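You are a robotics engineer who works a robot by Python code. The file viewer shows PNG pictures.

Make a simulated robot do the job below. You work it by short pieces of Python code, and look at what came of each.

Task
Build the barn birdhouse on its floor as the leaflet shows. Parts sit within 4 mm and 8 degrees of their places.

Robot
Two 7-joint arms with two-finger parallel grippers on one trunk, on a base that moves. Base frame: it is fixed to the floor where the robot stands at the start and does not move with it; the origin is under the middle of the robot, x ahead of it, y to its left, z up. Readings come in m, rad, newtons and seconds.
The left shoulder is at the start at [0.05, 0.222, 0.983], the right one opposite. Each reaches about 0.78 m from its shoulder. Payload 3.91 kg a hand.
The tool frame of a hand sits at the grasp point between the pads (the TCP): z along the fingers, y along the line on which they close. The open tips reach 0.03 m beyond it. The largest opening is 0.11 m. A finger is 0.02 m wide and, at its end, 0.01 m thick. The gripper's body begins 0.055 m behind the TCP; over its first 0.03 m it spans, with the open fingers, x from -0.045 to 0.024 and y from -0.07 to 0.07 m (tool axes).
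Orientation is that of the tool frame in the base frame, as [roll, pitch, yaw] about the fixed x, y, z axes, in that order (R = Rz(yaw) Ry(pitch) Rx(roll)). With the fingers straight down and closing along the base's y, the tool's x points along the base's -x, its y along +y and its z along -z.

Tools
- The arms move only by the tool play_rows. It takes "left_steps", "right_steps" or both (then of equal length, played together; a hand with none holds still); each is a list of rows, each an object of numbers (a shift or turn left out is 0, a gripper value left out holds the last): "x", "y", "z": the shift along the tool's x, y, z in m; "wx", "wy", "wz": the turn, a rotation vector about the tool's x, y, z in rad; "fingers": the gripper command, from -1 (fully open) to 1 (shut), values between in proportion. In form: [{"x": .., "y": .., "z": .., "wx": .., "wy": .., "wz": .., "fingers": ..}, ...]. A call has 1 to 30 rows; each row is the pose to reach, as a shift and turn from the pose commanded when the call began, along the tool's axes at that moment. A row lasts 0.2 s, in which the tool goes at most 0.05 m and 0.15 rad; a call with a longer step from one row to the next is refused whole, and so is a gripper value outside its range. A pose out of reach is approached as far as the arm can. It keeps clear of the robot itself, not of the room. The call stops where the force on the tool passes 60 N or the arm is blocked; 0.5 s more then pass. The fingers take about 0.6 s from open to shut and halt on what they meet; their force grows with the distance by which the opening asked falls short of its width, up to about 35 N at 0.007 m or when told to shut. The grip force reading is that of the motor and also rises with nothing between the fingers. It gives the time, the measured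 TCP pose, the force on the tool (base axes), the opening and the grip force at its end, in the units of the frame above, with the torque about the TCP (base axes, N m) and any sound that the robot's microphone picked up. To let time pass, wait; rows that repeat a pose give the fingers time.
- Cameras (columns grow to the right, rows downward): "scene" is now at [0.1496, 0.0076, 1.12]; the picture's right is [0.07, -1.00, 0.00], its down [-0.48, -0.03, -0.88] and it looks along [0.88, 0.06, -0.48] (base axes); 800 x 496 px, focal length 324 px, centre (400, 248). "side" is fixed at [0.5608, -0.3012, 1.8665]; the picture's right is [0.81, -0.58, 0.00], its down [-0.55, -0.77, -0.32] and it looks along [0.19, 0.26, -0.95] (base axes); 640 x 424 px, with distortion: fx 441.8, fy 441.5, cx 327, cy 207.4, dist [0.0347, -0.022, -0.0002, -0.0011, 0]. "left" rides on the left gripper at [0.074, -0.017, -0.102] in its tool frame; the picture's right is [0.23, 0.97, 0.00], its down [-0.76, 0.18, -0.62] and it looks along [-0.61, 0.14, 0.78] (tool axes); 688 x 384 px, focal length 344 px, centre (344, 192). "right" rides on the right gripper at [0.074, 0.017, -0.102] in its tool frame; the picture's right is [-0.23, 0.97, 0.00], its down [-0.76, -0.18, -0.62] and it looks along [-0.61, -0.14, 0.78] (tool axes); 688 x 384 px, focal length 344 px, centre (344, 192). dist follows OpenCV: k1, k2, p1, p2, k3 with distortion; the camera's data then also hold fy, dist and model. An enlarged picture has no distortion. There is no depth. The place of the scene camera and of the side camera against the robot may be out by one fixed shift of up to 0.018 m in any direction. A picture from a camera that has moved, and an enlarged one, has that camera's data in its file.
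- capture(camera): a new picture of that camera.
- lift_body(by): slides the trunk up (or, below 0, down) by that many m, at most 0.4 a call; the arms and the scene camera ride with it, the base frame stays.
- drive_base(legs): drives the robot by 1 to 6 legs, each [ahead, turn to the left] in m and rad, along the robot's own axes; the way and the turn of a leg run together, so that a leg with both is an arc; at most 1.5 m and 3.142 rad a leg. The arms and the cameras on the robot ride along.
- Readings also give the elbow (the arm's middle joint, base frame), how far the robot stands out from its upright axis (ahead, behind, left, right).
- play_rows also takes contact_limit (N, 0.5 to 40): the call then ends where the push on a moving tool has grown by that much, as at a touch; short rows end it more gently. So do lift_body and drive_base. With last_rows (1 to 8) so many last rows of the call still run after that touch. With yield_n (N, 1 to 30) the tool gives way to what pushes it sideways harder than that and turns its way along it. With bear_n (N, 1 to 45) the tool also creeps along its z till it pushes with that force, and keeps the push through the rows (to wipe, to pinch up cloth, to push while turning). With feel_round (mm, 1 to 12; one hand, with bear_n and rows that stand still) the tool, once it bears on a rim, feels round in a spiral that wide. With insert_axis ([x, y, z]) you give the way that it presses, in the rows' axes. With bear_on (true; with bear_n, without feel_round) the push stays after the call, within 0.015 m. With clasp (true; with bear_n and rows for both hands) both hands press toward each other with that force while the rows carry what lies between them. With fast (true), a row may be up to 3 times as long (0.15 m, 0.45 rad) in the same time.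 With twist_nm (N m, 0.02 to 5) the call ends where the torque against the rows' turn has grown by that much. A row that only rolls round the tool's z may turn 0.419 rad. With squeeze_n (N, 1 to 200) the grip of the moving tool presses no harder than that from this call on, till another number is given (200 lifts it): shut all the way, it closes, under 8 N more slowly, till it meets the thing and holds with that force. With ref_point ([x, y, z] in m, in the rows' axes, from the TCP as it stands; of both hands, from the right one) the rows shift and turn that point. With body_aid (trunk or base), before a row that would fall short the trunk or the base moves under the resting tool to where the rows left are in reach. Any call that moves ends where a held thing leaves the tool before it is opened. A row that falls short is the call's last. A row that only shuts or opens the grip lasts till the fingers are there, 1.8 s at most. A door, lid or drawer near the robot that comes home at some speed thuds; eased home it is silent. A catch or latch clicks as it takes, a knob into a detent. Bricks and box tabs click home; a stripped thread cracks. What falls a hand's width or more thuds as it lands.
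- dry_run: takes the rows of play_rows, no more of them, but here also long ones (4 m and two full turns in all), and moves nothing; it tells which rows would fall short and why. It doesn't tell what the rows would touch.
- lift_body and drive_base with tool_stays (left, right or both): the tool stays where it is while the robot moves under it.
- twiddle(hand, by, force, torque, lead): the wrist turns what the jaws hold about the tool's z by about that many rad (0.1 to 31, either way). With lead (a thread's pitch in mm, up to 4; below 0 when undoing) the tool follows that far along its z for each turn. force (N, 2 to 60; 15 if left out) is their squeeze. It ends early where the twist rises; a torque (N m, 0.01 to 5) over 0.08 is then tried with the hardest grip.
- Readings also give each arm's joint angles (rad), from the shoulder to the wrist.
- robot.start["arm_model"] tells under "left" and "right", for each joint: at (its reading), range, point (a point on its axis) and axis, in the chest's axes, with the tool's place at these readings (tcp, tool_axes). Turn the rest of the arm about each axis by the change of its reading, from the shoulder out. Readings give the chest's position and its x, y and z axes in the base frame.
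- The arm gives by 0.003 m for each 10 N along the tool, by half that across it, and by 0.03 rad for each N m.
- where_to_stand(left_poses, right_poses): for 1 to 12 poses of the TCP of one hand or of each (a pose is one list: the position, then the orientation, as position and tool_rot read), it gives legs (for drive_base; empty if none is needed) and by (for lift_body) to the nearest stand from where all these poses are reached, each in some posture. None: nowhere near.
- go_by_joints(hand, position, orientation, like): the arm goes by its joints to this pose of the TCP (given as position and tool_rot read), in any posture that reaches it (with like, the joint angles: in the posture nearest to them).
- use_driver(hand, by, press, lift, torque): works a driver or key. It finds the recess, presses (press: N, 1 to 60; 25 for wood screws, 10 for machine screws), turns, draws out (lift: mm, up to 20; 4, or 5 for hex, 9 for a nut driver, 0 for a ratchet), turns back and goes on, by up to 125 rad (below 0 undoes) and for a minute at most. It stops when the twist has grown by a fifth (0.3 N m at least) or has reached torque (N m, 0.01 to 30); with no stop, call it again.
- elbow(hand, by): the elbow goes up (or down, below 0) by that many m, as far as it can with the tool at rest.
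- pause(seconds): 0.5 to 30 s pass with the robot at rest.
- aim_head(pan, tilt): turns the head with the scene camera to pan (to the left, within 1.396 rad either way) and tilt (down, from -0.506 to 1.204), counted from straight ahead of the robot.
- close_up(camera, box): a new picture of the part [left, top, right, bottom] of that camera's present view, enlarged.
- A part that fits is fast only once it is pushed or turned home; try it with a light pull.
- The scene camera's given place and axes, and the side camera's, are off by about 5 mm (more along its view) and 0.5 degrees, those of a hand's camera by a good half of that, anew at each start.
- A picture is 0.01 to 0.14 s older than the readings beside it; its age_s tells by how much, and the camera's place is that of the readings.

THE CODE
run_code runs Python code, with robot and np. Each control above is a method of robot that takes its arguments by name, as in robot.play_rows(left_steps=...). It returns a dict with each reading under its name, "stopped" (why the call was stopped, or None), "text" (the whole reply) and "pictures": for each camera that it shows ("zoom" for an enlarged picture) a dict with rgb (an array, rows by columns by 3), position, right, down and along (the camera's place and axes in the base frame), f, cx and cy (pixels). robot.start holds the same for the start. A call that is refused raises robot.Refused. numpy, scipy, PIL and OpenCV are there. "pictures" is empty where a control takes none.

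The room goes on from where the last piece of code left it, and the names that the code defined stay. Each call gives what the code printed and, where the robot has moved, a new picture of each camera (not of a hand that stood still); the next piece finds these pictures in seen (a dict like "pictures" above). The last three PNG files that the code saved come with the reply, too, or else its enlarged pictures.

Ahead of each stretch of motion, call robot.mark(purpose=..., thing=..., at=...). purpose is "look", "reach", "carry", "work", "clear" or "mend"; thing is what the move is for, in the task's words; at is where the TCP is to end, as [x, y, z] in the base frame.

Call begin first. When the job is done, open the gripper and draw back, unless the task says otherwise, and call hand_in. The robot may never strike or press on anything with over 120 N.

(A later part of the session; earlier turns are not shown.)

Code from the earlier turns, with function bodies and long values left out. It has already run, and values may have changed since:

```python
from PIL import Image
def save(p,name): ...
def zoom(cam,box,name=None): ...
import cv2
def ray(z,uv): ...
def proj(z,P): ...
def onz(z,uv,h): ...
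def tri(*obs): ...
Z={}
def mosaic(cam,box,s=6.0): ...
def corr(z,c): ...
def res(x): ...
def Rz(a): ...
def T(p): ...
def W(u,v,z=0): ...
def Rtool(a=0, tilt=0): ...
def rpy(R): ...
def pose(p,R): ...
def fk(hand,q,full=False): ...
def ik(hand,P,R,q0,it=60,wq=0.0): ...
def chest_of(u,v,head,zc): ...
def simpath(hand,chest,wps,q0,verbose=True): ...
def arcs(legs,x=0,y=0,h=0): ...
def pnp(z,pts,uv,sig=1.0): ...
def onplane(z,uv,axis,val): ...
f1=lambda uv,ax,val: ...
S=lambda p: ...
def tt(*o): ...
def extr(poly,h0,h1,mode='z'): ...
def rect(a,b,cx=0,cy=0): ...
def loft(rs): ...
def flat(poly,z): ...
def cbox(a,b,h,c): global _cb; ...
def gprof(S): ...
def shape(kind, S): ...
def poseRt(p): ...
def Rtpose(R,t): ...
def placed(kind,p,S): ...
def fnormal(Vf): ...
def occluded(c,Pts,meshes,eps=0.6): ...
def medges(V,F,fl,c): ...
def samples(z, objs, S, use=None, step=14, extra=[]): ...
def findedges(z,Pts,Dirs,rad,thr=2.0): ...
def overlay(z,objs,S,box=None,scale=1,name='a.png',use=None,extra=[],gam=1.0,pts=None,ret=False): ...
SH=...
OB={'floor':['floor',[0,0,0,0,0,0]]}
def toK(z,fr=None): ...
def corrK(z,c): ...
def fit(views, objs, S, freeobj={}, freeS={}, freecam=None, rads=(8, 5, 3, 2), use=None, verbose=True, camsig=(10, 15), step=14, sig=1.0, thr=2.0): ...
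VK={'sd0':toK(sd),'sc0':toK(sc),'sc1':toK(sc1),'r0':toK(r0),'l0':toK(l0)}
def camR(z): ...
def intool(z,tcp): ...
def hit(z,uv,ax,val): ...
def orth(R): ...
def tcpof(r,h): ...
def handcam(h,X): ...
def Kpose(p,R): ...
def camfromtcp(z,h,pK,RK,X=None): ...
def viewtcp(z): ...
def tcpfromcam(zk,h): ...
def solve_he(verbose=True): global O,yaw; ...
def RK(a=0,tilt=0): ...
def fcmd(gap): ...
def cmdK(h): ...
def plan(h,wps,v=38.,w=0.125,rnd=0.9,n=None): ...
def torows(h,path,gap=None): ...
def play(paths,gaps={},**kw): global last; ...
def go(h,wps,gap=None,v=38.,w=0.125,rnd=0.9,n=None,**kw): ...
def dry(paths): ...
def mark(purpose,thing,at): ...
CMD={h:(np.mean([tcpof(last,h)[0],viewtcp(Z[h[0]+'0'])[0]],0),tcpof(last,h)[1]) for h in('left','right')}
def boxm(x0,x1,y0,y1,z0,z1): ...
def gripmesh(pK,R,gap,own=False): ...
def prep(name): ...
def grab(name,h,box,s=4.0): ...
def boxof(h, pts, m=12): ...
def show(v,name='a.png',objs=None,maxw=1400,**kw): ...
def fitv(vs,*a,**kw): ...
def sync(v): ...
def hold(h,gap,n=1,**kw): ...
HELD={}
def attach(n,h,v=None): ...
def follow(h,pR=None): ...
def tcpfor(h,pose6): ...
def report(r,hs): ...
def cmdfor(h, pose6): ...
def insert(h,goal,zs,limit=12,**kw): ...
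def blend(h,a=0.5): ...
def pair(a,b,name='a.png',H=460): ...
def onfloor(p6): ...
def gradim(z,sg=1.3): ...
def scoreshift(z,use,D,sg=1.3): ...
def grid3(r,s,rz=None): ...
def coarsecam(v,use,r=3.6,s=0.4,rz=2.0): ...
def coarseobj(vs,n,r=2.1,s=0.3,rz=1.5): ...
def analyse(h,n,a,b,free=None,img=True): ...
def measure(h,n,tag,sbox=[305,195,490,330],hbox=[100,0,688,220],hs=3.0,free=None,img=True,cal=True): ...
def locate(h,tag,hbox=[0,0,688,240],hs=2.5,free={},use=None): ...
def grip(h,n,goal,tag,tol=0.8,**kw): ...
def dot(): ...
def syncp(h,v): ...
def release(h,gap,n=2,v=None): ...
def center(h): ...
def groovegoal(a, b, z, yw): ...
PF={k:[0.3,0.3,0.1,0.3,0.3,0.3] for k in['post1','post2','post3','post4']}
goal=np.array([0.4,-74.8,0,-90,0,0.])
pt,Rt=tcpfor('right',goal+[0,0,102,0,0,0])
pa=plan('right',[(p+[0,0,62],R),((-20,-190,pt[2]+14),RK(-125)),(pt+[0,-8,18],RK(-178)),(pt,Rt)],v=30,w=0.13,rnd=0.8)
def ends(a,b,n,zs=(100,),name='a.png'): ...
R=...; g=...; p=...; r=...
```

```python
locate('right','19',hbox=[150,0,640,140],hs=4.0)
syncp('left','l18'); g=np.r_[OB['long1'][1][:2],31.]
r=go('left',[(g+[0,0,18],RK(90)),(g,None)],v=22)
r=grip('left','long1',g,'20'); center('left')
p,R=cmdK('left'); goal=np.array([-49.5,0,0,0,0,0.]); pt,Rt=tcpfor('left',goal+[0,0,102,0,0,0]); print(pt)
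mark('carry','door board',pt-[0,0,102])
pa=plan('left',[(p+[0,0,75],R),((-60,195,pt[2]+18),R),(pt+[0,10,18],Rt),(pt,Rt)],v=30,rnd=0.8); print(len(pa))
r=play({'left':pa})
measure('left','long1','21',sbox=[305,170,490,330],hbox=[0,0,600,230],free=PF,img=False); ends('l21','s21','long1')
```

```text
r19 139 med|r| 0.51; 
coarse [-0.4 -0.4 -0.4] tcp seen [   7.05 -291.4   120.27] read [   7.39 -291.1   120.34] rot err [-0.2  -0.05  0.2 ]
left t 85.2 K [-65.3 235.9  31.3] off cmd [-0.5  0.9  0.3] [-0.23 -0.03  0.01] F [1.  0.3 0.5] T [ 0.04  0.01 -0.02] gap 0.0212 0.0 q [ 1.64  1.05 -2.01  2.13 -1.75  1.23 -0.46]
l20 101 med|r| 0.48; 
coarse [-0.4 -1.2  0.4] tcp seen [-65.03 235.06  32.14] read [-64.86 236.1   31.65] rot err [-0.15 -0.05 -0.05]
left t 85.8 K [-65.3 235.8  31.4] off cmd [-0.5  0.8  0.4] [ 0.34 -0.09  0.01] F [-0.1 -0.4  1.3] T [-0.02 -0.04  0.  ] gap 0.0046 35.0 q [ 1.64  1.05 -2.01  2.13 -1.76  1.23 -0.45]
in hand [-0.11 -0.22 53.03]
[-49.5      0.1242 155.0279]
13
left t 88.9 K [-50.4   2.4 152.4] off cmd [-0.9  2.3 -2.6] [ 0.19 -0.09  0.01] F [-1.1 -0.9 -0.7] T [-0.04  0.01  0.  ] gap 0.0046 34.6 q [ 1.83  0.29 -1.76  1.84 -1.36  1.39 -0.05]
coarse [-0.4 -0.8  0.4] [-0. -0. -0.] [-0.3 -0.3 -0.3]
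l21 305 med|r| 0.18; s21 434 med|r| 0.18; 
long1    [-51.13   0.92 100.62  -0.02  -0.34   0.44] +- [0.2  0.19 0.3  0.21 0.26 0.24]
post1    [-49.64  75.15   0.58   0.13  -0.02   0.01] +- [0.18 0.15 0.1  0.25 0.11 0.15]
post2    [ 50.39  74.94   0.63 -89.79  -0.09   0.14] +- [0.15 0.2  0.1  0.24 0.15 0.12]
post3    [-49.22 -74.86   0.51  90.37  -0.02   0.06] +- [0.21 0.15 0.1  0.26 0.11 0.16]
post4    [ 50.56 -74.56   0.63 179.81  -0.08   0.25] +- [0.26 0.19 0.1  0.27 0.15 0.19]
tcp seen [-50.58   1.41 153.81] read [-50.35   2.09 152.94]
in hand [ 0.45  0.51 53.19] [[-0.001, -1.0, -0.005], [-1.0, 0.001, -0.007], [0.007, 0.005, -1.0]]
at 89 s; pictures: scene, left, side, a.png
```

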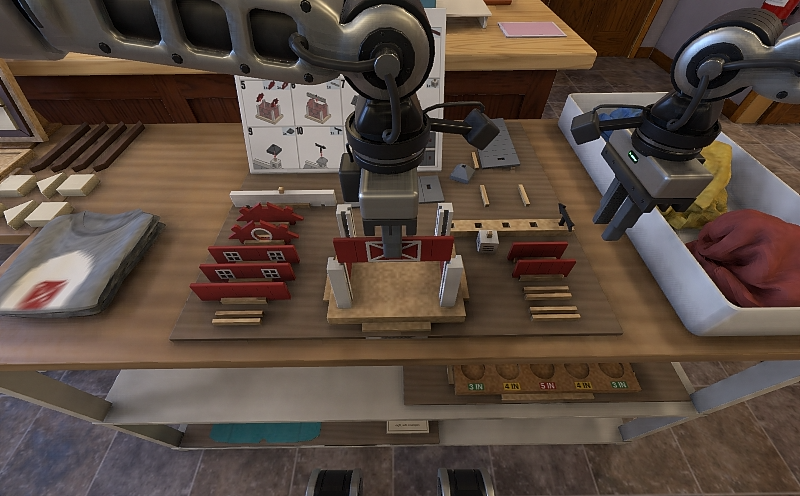

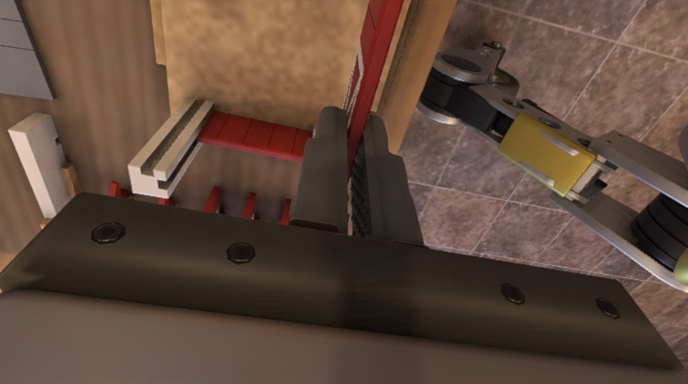

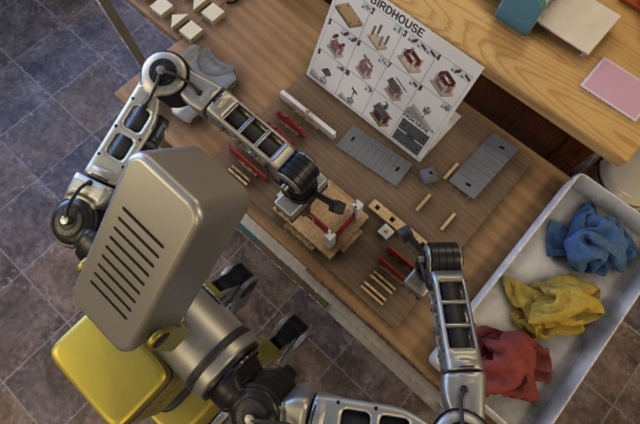

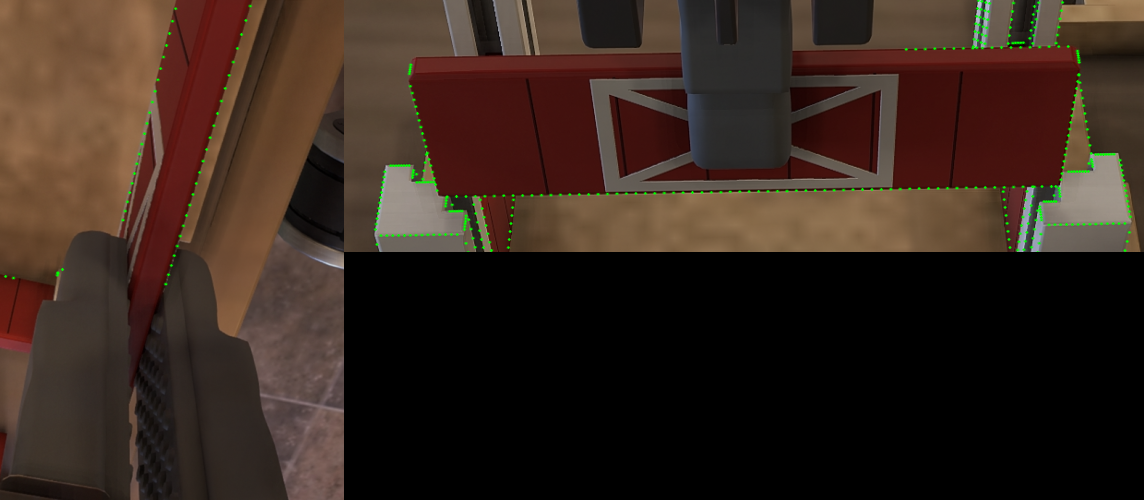

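```python
OB['long1'][1][5]=0.1; OB['long1'][1][0]+=0.1
g=groovegoal('post1','post3',0,0)
r=insert('left',g,[99,97,93,85,70,50,30,12,4,0,-3],limit=10)
def nextlong(prev,g0,n,u,tag):
    OB[prev][1]=g0+[0,0,0.3,0,0,0]
    mark('clear','long wall board',(g0[0],0,145))
    r=release('left',21)
    p,R=cmdK('left'); g=np.r_[OB[n][1][:2],31.]
    mark('reach','long wall board',g)
    r=go('left',[([p[0],p[1],150],R),([(p[0]+3*g[0])/4,150,150],RK(90)),(g+[0,0,62],None),(g+[0,0,25],None),(g,None)],v=34,rnd=0.8)
    r=grip('left',n,g,tag+'a'); center('left')
    p,R=cmdK('left'); pt,Rt=tcpfor('left',[u,0.2,102,0,0,0]); print(pt)
    mark('carry','long wall board',pt-[0,0,102])
    r=go('left',[(p+[0,0,75],R),((p[0]*0.8+u*0.2,200,pt[2]+18),R),(pt+[0,10,18],Rt),(pt,Rt)],v=30,rnd=0.8)
    measure('left',n,tag,sbox=[305,150,490,330],hbox=[0,0,640,230],free=PF,img=False); ends('l'+tag,'s'+tag,n)
if not r['stopped'] and OB['long1'][1][2]<2.5: nextlong('long1',g,'long2',50.4,'22')
```

```text
posts apart 150.01 goal [-49.37   0.18] 0.19
left t 92.6 K [-49.3   1.   92. ] off cmd [-1.4  2.  40.6] [ 0.6  -0.22  0.2 ] F [0.4 0.5 0.7] T [0.01 0.01 0.03] gap 0.005 34.7 q [ 1.72  0.25 -1.85  1.82 -1.49  1.31 -0.02]
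  stopped: stopped in row 8 (left hand): the force on the tool changed by as much as was asked; the commanded pose now lies on the row's line, as far along as the tool got ["stopped in row 8 (left hand): the force on the tool changed by as much as was asked; the commanded pose now lies on the row's line, as far along as the tool got"]
part [-49.5    1.23  38.82   0.45   0.39   0.08]
at 93 s; pictures: scene, left, side
```

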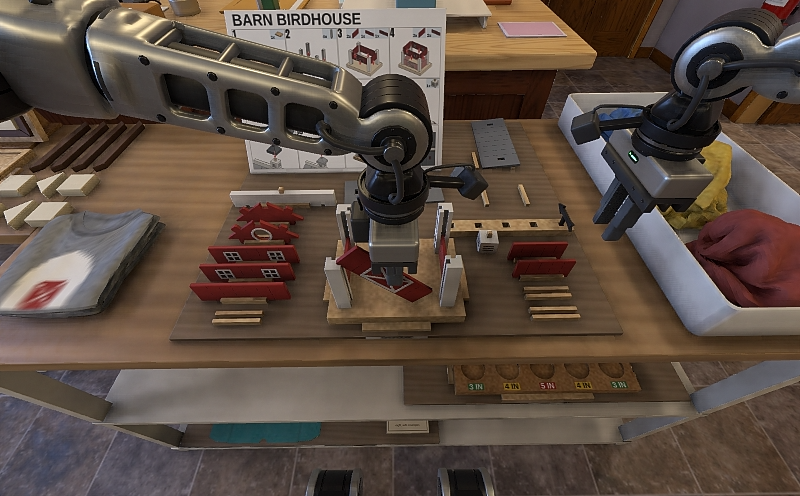

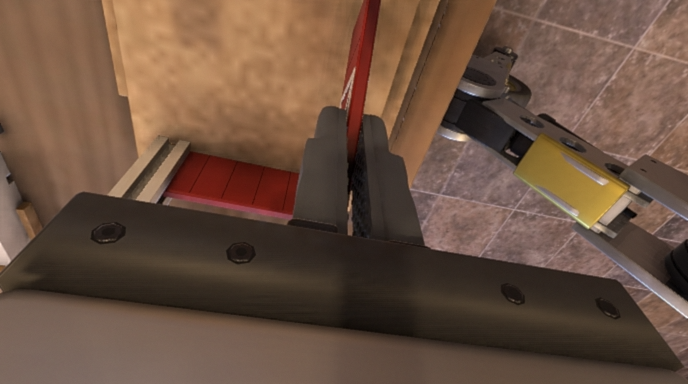

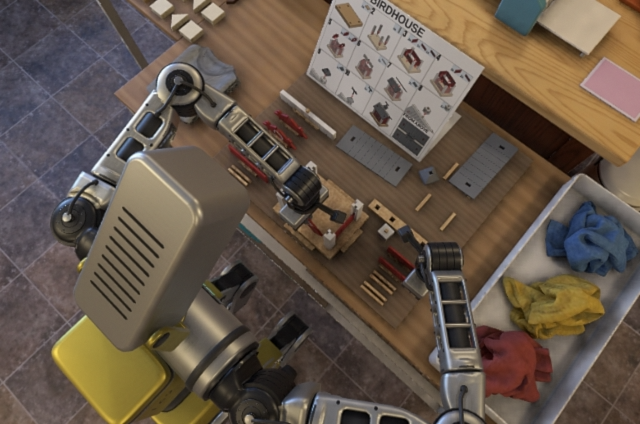

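```python
grab('s23','scene',[305,190,490,330],6.0); grab('l23','left',[0,0,640,230],3.0); grab('d23','side',[265,150,385,265],5.0)
Image.fromarray(Z['s23']['rgb']).save('a.png'); Image.fromarray(Z['d23']['rgb']).save('b.png')
```

```text
at 93 s; pictures: a.png, b.png
```

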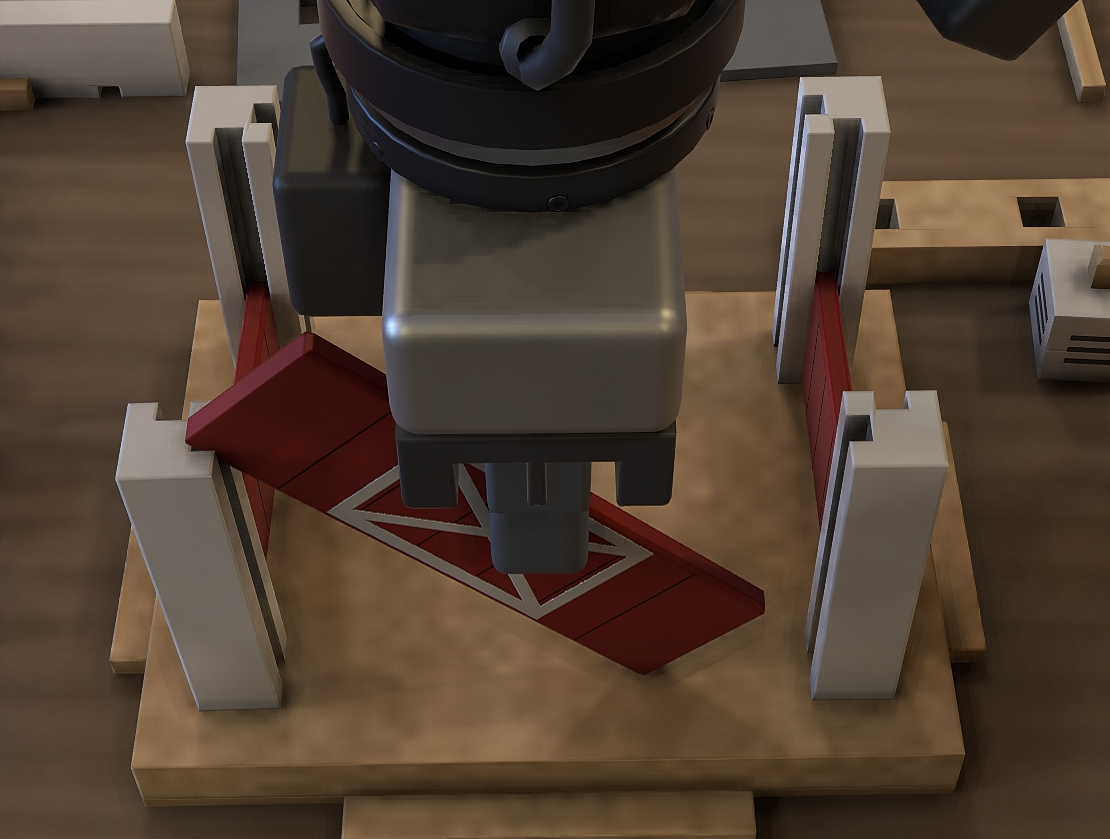

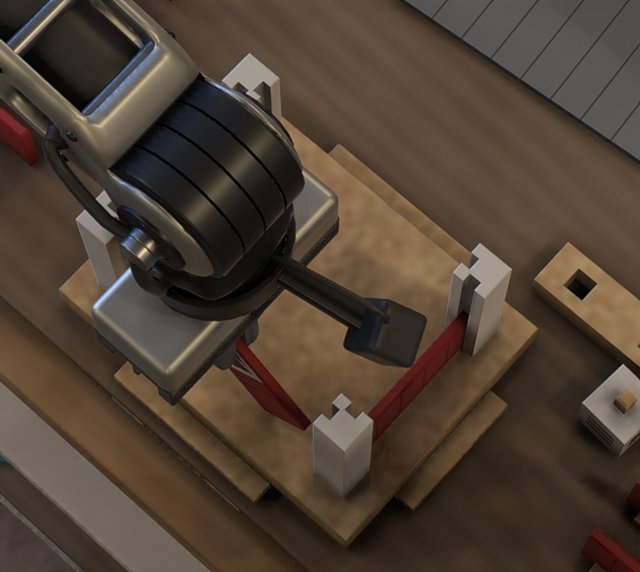

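```python
st=[k for k in OB if k!='long1']
OB['long1'][1]=np.array([-49.6,20,44,0,40,0.])
coarsecam('s23',st,1.5,0.3,0); coarsecam('l23',st); prep('l23')
fitv(['s23','l23'],rads=(5,4,3),camsig=(1,1.5),use=st)
a=hit(VK['s23'],(190,447),0,-52.5); b=hit(VK['s23'],(645,674),0,-52.5); print(a,b,np.linalg.norm(a-b),np.degrees(np.arctan2(a[2]-b[2],a[1]-b[1])))
th=np.arctan2(a[2]-b[2],a[1]-b[1]); m=(a+b)/2-1.0*np.array([0,-np.sin(th),np.cos(th)])
OB['long1'][1]=np.array([-49.6,m[1],m[2],0,np.degrees(th),0.]); print(coarseobj(['s23','l23'],'long1'))
fitv(['s23','l23'],dict(PF,long1=[1,1,1,1,1,1]),rads=(6,5,4,3,2),camsig=(1,1.5))
print('tcp',tcpfromcam(VK['l23'],'left')[0]); old=HELD['left']; attach('long1','left','l23')
Ro,to=poseRt(OB['long1'][1]); e0=to+Ro@[0,69.5,0]; e1=to+Ro@[0,-69.5,0]; print('bottom corners',e0,e1,'v at z 95.3',e0[1]+(e1[1]-e0[1])*(95.3-e0[2])/(e1[2]-e0[2]))
A=HELD['left'][1]@old[1].T; c=np.linalg.lstsq((np.eye(3)-A)[np.ix_([0,2],[0,2])],(HELD['left'][2]-A@old[2])[[0,2]],rcond=None)[0]; print('pivot in tool x,z',c)
Image.fromarray(np.concatenate([show('s23',box=(90,310,370,530),ret=True,scale=2.5),cv2.resize(Z['s23']['rgb'][310:530,90:370],None,fx=2.5,fy=2.5,interpolation=cv2.INTER_CUBIC)],1)).save('a.png')
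```

```text
s23 250 med|r| 0.48; l23 131 med|r| 0.34; 
[-52.5     73.0196  96.491 ] [-52.5    -24.1249   2.5181] 135.15899112014733 44.04925057503737
[ 0.9  1.5 -1.5]
s23 269 med|r| 0.34; l23 152 med|r| 0.23; 
post1    [-49.61  75.32   0.59   0.13  -0.04   0.02] +- [0.21 0.17 0.1  0.28 0.16 0.16]
post2    [ 50.34  75.04   0.64 -89.87  -0.08   0.15] +- [0.15 0.19 0.1  0.27 0.25 0.2 ]
post3    [-49.08 -74.8    0.52  90.24  -0.01   0.06] +- [0.21 0.15 0.1  0.26 0.11 0.16]
post4    [ 50.52 -74.54   0.63 179.81  -0.08   0.24] +- [0.28 0.19 0.1  0.3  0.3  0.3 ]
long1    [-49.05  26.61  47.54   0.41  44.66  -0.08] +- [0.24 0.28 0.48 0.23 0.54 0.26]
tcp [-48.9025  -0.7609  93.1576]
in hand [-26.86   0.13  45.92] [[-0.0, -0.719, 0.695], [-1.0, 0.003, 0.003], [-0.004, -0.695, -0.719]]
bottom corners [-49.5875  76.0449  96.3855] [-48.5155 -22.8276  -1.3084] v at z 95.3 74.94631029465883
pivot in tool x,z [-4.2754 16.0266]
at 93 s; pictures: a.png
```

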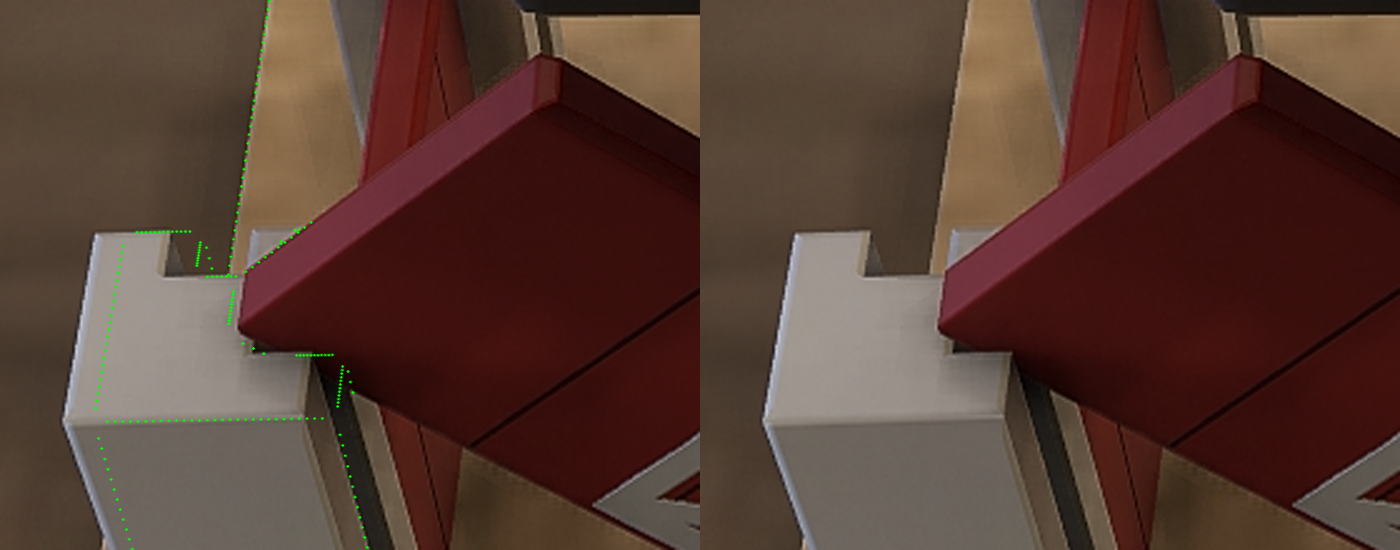

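```python
syncp('left','l23'); p,R=cmdK('left')
pv=p+R@[-4.3,0,16.0]; rel=pv-(e1+[0,0,1.3]); rad=np.hypot(rel[1],rel[2]); a0=np.arctan2(rel[2],rel[1]); print(rel,rad,np.degrees(a0))
st0=np.array([-68.5,-36,p[2]])
mark('mend','door board',(-68.5,14,53))
r=go('left',[(p+[0,0,15],RK(90)),([-68.5,-5,p[2]+15],None),(st0+[0,0,9],None),(st0+[0,0,2],None)],v=12,rnd=0.6)
def arcp(f):
    a=a0-f*np.radians(44.7); return st0+[0,1.05*rad*(np.cos(a)-np.cos(a0)),rad*(np.sin(a)-np.sin(a0))-1.0]
r=play({'left':[(st0,RK(90))]+[(arcp(f),RK(90)) for f in np.linspace(0.08,0.7,8)]},contact_limit=14)
grab('s24','scene',[305,190,490,330],4.0); Image.fromarray(Z['s24']['rgb']).save('a.png')
```

```text
[-0.3724 26.5451 77.215 ] 81.65048522620664 71.02794757705307
left t 94.2 K [-66.3 -35.1  93.8] off cmd [ 2.2  0.9 -1.3] [-0.34  0.09 -0.22] F [-1.1 -0.3 -0.7] T [-0.02 -0.02 -0.01] gap 0.005 35.3 q [ 1.71  0.15 -1.82  1.79 -1.48  1.31  0.04]
left t 96.6 K [-66.2   2.7  68.1] off cmd [2.3 0.6 1. ] [-1.03 -0.03 -0.16] F [0.3 1.1 5.6] T [-0.27 -0.03  0.04] gap 0.0051 35.0 q [ 1.67  0.27 -1.88  1.89 -1.57  1.25  0.03]
at 97 s; pictures: scene, left, side, a.png
```

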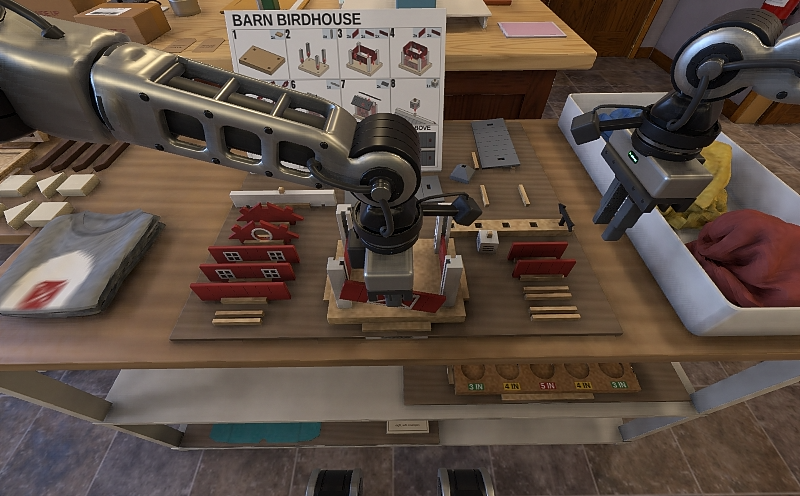

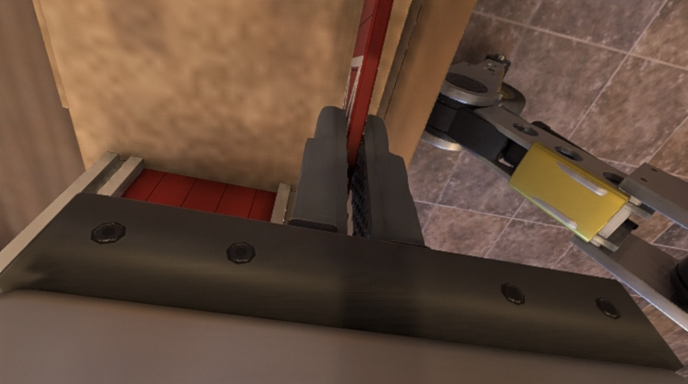

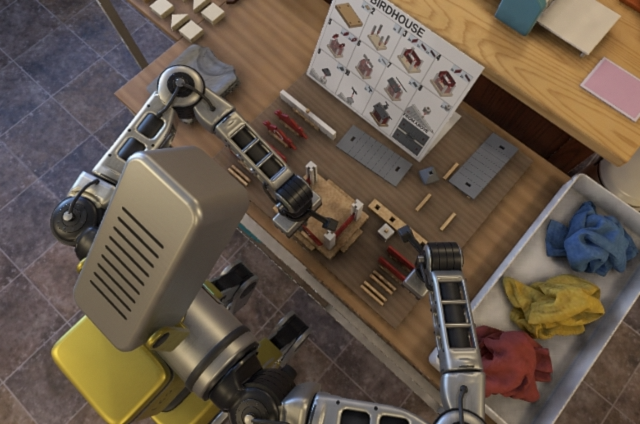

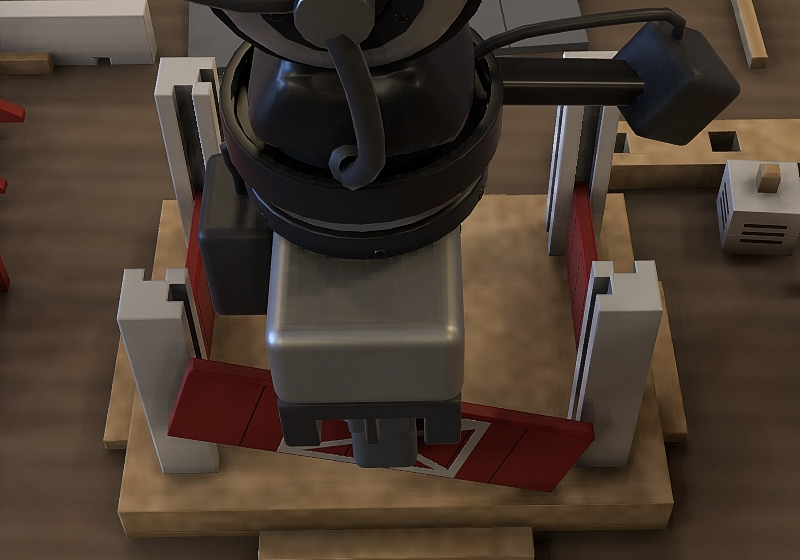

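```python
sh=np.array([-1.5,0,0])
r=play({'left':[(arcp(f)+sh,RK(90)) for f in (0.8,0.9,0.97)]+[(arcp(1.0)+sh+[0,-1,-2.5],RK(90))]},contact_limit=14)
OB['long1'][1]=np.array([-68,14,0.3,0,0,0.]); 
grab('s25','scene',[305,190,490,335],6.0); grab('l25','left',[0,0,640,230],3.0)
coarsecam('s25',st,1.5,0.3,0); coarsecam('l25',st); prep('l25'); fitv(['s25','l25'],rads=(5,4,3),camsig=(1,1.5),use=st)
p,R=tcpfromcam(VK['l25'],'left'); print(p); OB['long1'][1][:2]=p[:2]
print(coarseobj(['s25','l25'],'long1',6,0.4,0.4))
fitv(['s25','l25'],dict({k:[0.3,0.3,0.1,0.5,1,1] for k in PF},long1=[1,1,0.3,1,1,1]),rads=(6,5,4,3,2),camsig=(1,1.5)); attach('long1','left','l25')
show('s25',maxw=1000)
```

```text
left t 98.0 K [-68.4  12.4  49.3] off cmd [1.6 0.5 0.7] [-1.03 -0.32  0.01] F [1.9 2.5 5.7] T [-0.36 -0.1   0.12] gap 0.0051 34.5 q [ 1.64  0.3  -1.92  1.91 -1.62  1.22  0.04]
s25 65 med|r| 0.44; l25 114 med|r| 0.45; 
[-68.2133  12.2845  50.783 ]
[ 0.  -3.2  0.4]
s25 77 med|r| 0.32; l25 131 med|r| 0.23; 
post1    [-49.58  75.34   0.59   0.15  -0.07   0.02] +- [0.24 0.29 0.1  0.49 0.48 0.92]
post2    [ 50.27  75.13   0.65 -90.04  -0.19   0.09] +- [0.18 0.2  0.1  0.35 0.7  0.61]
post3    [-49.13 -74.71   0.52  90.14  -0.09   0.02] +- [0.23 0.2  0.1  0.45 0.44 0.94]
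post4    [ 50.52 -74.54   0.63 179.81  -0.08   0.24] +- [0.3 0.3 0.1 0.5 1.  1. ]
long1    [-68.1    9.18   0.71   0.39   0.62  -0.85] +- [0.32 0.39 0.28 0.31 0.59 0.22]
in hand [ 2.38  0.04 50.43] [[-0.006, -1.0, 0.028], [-1.0, 0.006, 0.01], [-0.01, -0.028, -1.0]]
at 98 s; pictures: scene, left, side, a.png
```

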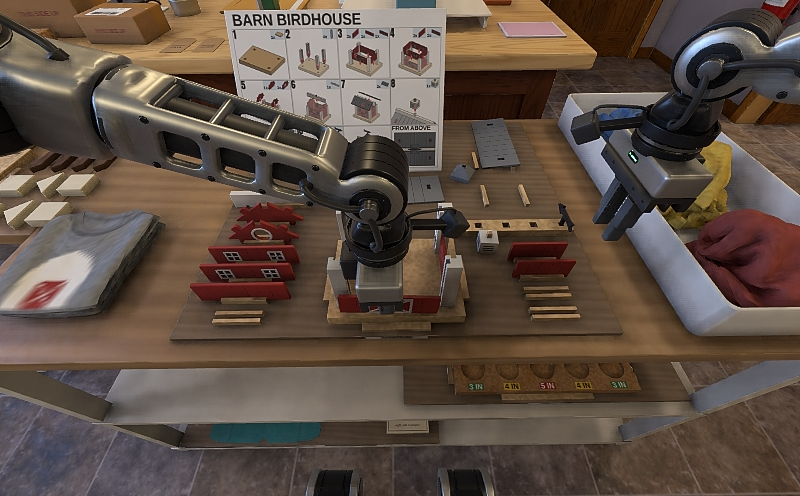

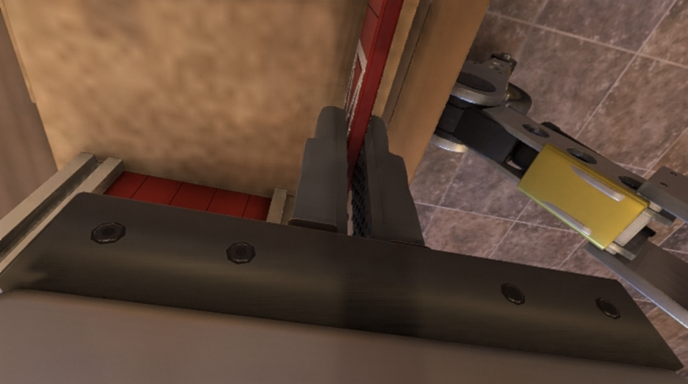

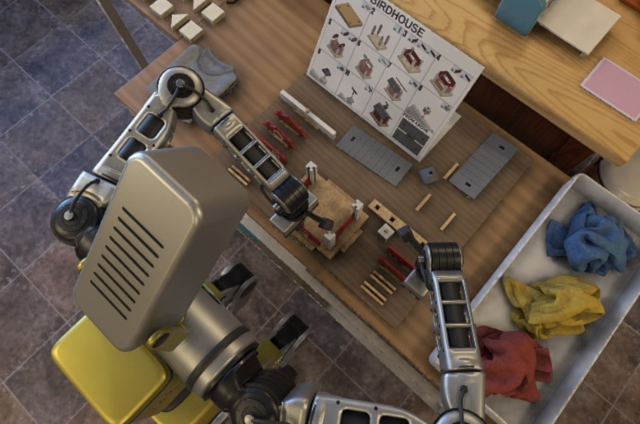

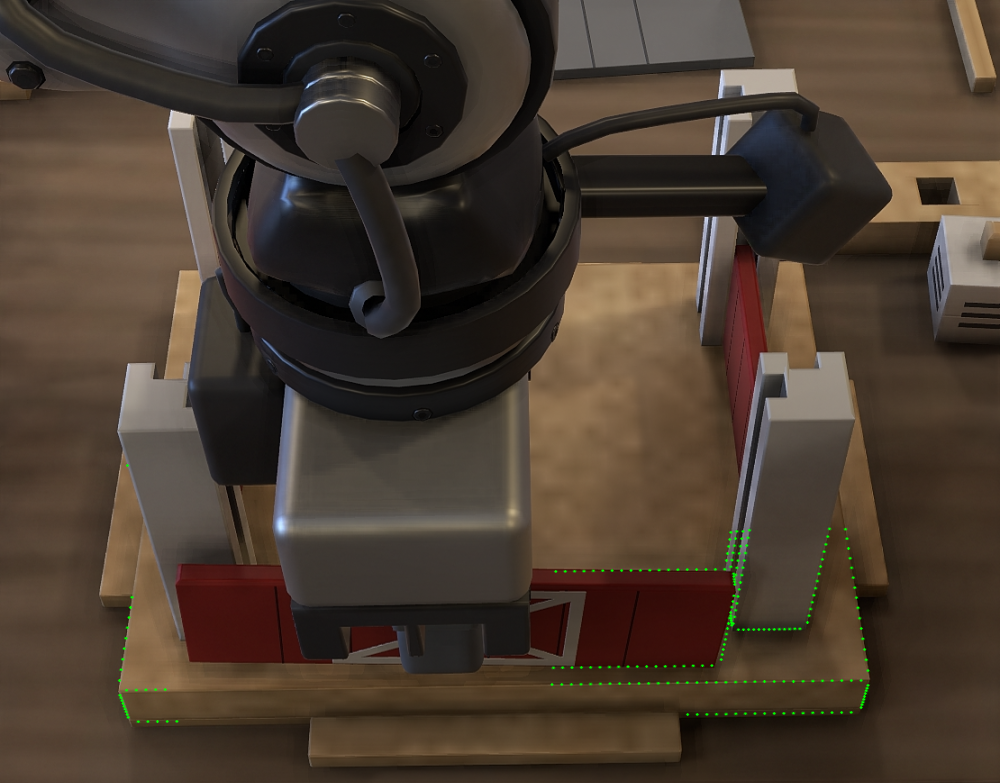

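```python
def gripmesh(pK,R,gap,own=False):
    g=gap/2-0.3; B=[]
    for s in(-1,1):
        for a in [(-10.8,10.8,g,g+11.5,4,30.5),(-12,12,g,g+19,-42,4),(-17,17,g-2,g+24,-56,-42)]:
            y=sorted([s*a[2],s*a[3]]); B.append(boxm(a[0],a[1],y[0],y[1],a[4],a[5]))
    if not own:
        an=np.arange(10)*np.pi/5
        B+=[boxm(-26,26,-72,72,-104,-54),boxm(-47,-22,-24,24,-115,-62),extr(np.c_[np.cos(an),np.sin(an)]*44,-235,-100),boxm(55,103,-38,38,-138,-86),boxm(30,70,-24,24,-135,-108)]
    return [(V@R.T+pK,F,2) for V,F in B]
pc,Rc=cmdK('left'); ps,Rs=tcpfromcam(VK['l25'],'left')
g=np.array([-68.3,9.0,39.5]); off=np.array([-1.2,-0.2,-0.5])
r=play({'left':[(pc+[0,0,1.5],RK(90))]*2+[(g+off+[0,1,5],RK(90)),(g+off,RK(90))]},{'left':14})
OB['long1'][1]=np.array([-68.2,9.2,0.3,0.3,0,0.])
r=grip('left','long1',g,'26'); center('left')
p,R=cmdK('left'); pt,Rt=tcpfor('left',[-49.4,0.2,99.5,0,0,0]); print(pt)
mark('carry','door board',pt-[0,0,99])
r=go('left',[([p[0]-1,p[1]-2,pt[2]+12],R),(pt+[0,0,12],Rt),(pt,Rt)],v=22,rnd=0.6)
PF={k:[0.3,0.3,0.05,0.4,0.6,0.6] for k in PF}
measure('left','long1','27',sbox=[305,170,490,330],hbox=[0,0,600,230],free=PF,img=False); show('s27',box=(60,250,1000,560))
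```

```text
left t 99.2 K [-68.8   9.4  37.8] off cmd [ 0.7  0.6 -1.2] [-0.52  0.26  0.06] F [ 0.  -0.4 -0.4] T [0.02 0.03 0.03] gap 0.0142 0.0 q [ 1.62  0.27 -1.93  1.88 -1.63  1.22  0.04]
l26 91 med|r| 0.32; 
coarse [-0.4 -1.2  1.2] tcp seen [-69.21   8.43  38.76] read [-68.95   9.51  37.72] rot err [-0.5   0.21  0.02]
left t 99.6 K [-67.7  11.2  37.9] off cmd [ 0.9  1.8 -1.8] [-0.52  0.26  0.06] F [ 0.  -0.4  0.6] T [-0.02 -0.04 -0.02] gap 0.0053 34.8 q [ 1.62  0.28 -1.93  1.88 -1.63  1.22  0.04]
in hand [-0.54 -0.25 39.2 ]
[-49.4     -0.0003 138.6994]
left t 101.7 K [-50.6   2.1 137.7] off cmd [-1.2  2.1 -1. ] [-0.47  0.15 -0.05] F [0.3 0.1 0.4] T [-0.    0.03  0.02] gap 0.0051 35.4 q [ 1.78  0.3  -1.77  1.84 -1.42  1.36 -0.05]
coarse [ 0.8 -0.8  1.2] [ 0.3 -0.  -0. ] [ 0.  -0.9  0.6]
l27 249 med|r| 0.20; s27 501 med|r| 0.15; 
long1    [-49.14   0.82  99.77  -0.04  -0.63   0.36] +- [0.22 0.18 0.32 0.2  0.25 0.21]
post1    [-49.62  75.28   0.59   0.34  -0.04  -0.05] +- [0.2  0.14 0.05 0.31 0.11 0.17]
post2    [ 50.32  75.13   0.64 -90.15  -0.05   0.09] +- [0.16 0.16 0.05 0.29 0.14 0.13]
post3    [-49.08 -74.71   0.52  90.02  -0.03   0.11] +- [0.2  0.14 0.05 0.3  0.11 0.17]
post4    [ 50.55 -74.48   0.63 179.89  -0.09   0.3 ] +- [0.28 0.2  0.05 0.33 0.16 0.22]
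tcp seen [-48.77   2.01 138.41] read [-49.71   2.31 137.2 ]
in hand [ 0.46  0.2  38.65] [[-0.001, -1.0, 0.008], [-1.0, 0.001, -0.002], [0.002, -0.008, -1.0]]
at 102 s; pictures: scene, left, side, a.png
```

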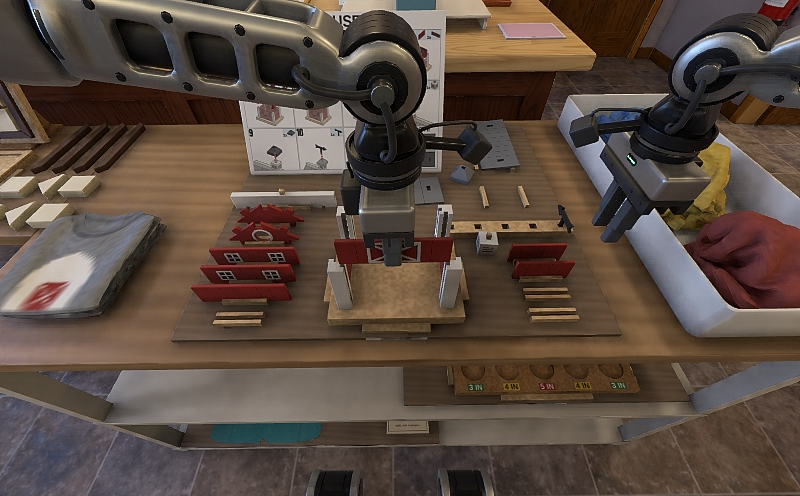

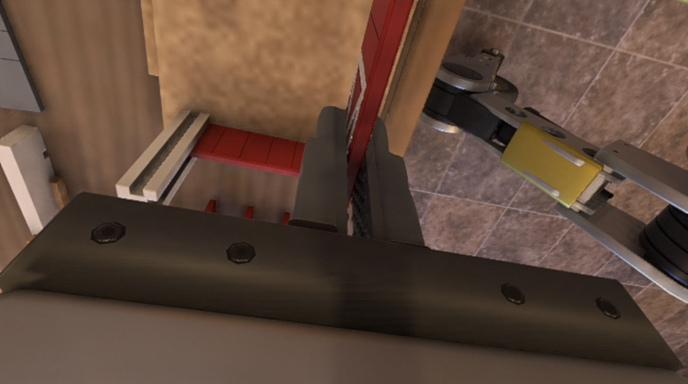

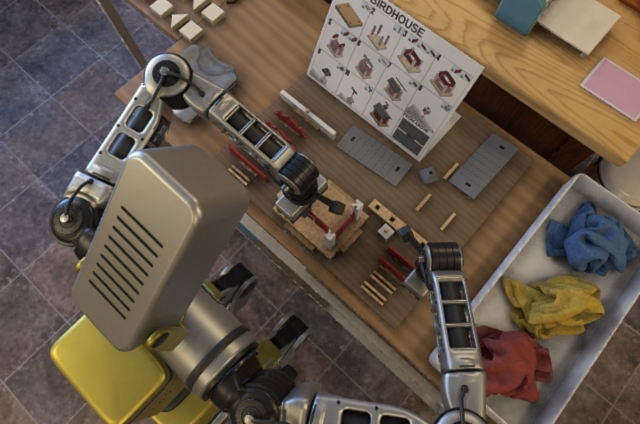

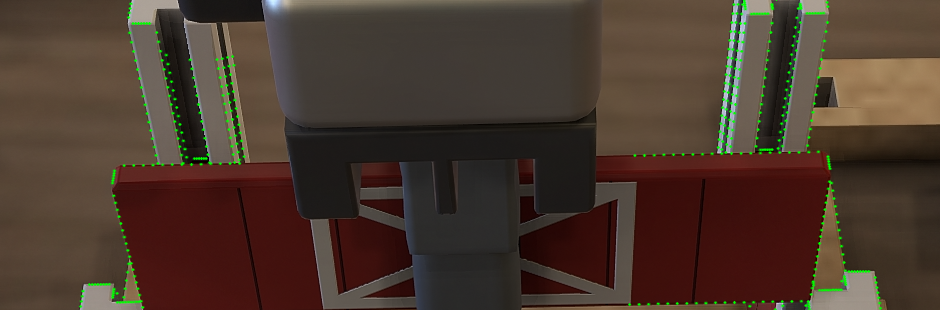

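```python
def nudge(h,goal,dz,yawfix=True,**kw):
    # shift (and turn about the vertical) so that the held part comes to goal's place and yaw, dz lower; its tilt stays
    n=HELD[h][0]; o=OB[n][1]; g=o.copy(); g[:2]=goal[:2]; g[2]+=dz
    if yawfix and abs((goal[3]-o[3]+180)%360-180)>0.2: g[3]=goal[3]
    r=play({h:[cmdfor(h,g)]},**kw); OB[n][1]=g; return r
g=groovegoal('post1','post3',0,0)
r=nudge('left',g,-2.2)
measure('left','long1','28',sbox=[310,215,480,325],hbox=[0,0,600,230],free=PF,img=False,cal=False); show('s28',box=(40,100,1000,400)); g=groovegoal('post1','post3',0,0)
```

```text
posts apart 150.02 goal [-49.3    0.35] 0.31
left t 102.2 K [-48.1   2.1 136.2] off cmd [ 1.4  2.6 -0.3] [-0.59  0.09 -0.29] F [ 0.2  0.5 -0.2] T [ 0.03 -0.01 -0.02] gap 0.0051 35.2 q [ 1.77  0.3  -1.78  1.84 -1.42  1.36 -0.05]
coarse [-0.4 -0.4 -0.8] [ 0.3 -0.  -0. ] [ 0.  -0.3  0.3]
l28 238 med|r| 0.20; s28 383 med|r| 0.15; 
long1    [-48.9    0.12  97.35  -0.01  -0.64   0.72] +- [0.22 0.18 0.33 0.18 0.24 0.24]
post1    [-49.55  75.29   0.59   0.4   -0.03  -0.06] +- [0.21 0.15 0.05 0.31 0.12 0.17]
post2    [ 50.37  75.12   0.64 -90.21  -0.01   0.08] +- [0.16 0.16 0.05 0.29 0.16 0.14]
post3    [-49.01 -74.71   0.52  89.93  -0.03   0.  ] +- [0.21 0.14 0.05 0.3  0.12 0.18]
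post4    [ 50.55 -74.46   0.63 179.93  -0.02   0.3 ] +- [0.3  0.21 0.05 0.36 0.23 0.58]
tcp seen [-48.29   1.42 135.87] read [-47.85   1.74 135.61]
in hand [ 0.57  0.44 38.54] [[-0.001, -1.0, 0.008], [-1.0, 0.001, -0.008], [0.008, -0.008, -1.0]]
posts apart 150.01 goal [-49.32   0.34] 0.25
at 102 s; pictures: scene, side, a.png
```

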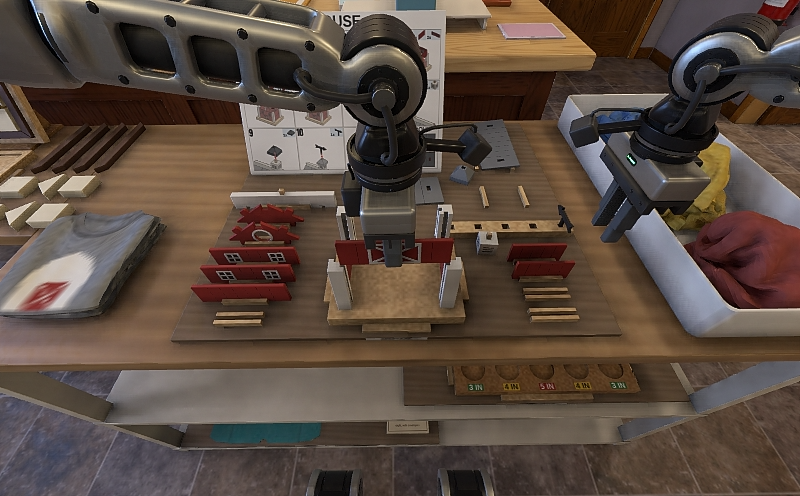

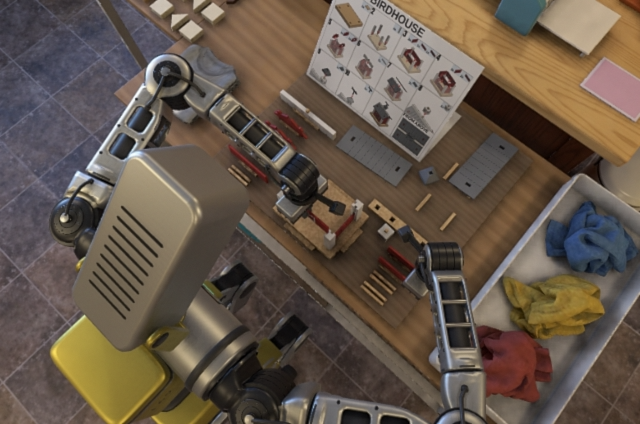

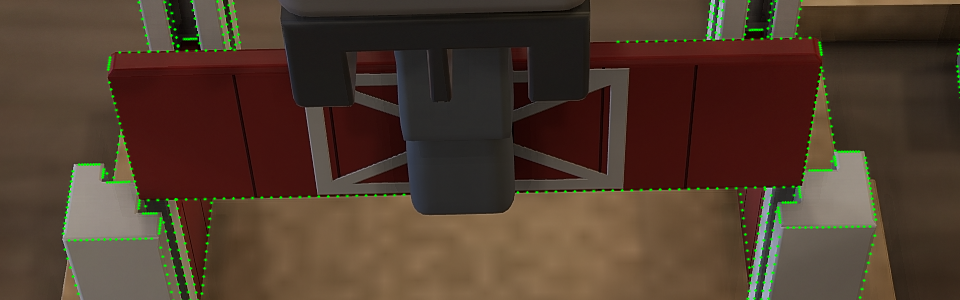

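```python
def down(h,dzs,shift=(0,0),limit=3):
    pc,Rc=cmdK(h); path=[(pc+[shift[0],shift[1],-d],Rc) for d in dzs]; keep=CMD[h]
    r=play({h:path},contact_limit=limit); o=OB[HELD[h][0]][1]
    if not r['stopped']: o[:3]+=[shift[0],shift[1],-dzs[-1]]
    else: follow(h)
    return r
def free(r,h,f=2.0,t=0.12): return (not r['stopped']) and abs(r[h+'_force'][2])<f and np.linalg.norm(r[h+'_ft_torque'][:2])<t
def slide(h,n,zg,shift=(0,0),entry=8):
    z0=OB[n][1][2]; d=z0-95.3
    r=down(h,[d-0.5,d+1.5,d+4,d+entry],shift,2.5)
    if not free(r,h): print('RESISTS at entry'); return False
    d=OB[n][1][2]-zg
    if d>10:
        r=down(h,[x for x in(4,12,25,45,65) if x<d-8]+[d-3],limit=3.5)
        if not free(r,h,3,0.2): print('RESISTS on the way'); return False
        d=3
    r=down(h,[d,d+3],limit=8); follow(h); print('part',np.round(OB[n][1],2))
    return OB[n][1][2]<zg+2.2
ok=slide('left','long1',0,(-0.3,0.1)); print(ok)
```

```text
left t 103.4 K [-49.3   1.3 127.5] off cmd [0.5 1.6 1.1] [-0.59  0.09 -0.35] F [-0.1 -1.1  0.5] T [-0.01 -0.04 -0.01] gap 0.0051 34.8 q [ 1.75  0.29 -1.79  1.84 -1.44  1.35 -0.05]
left t 107.2 K [-50.    1.3  40.1] off cmd [-0.1  1.7 -2. ] [-0.47  0.03 -0.29] F [0.3 0.3 0.3] T [ 0.01 -0.02 -0.04] gap 0.0051 35.6 q [ 1.64  0.25 -1.93  1.8  -1.58  1.21 -0.02]
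left t 107.9 K [-50.3   2.7  36. ] off cmd [-0.4  3.1 -0.1] [-0.01  0.09 -0.23] F [-1.1  0.9  7.1] T [0.21 0.06 0.05] gap 0.0051 34.6 q [ 1.63  0.24 -1.93  1.79 -1.59  1.21 -0.02]
part [-50.76   1.77  -2.52   0.15  -0.07   0.56]
True
at 108 s; pictures: scene, left, side
```

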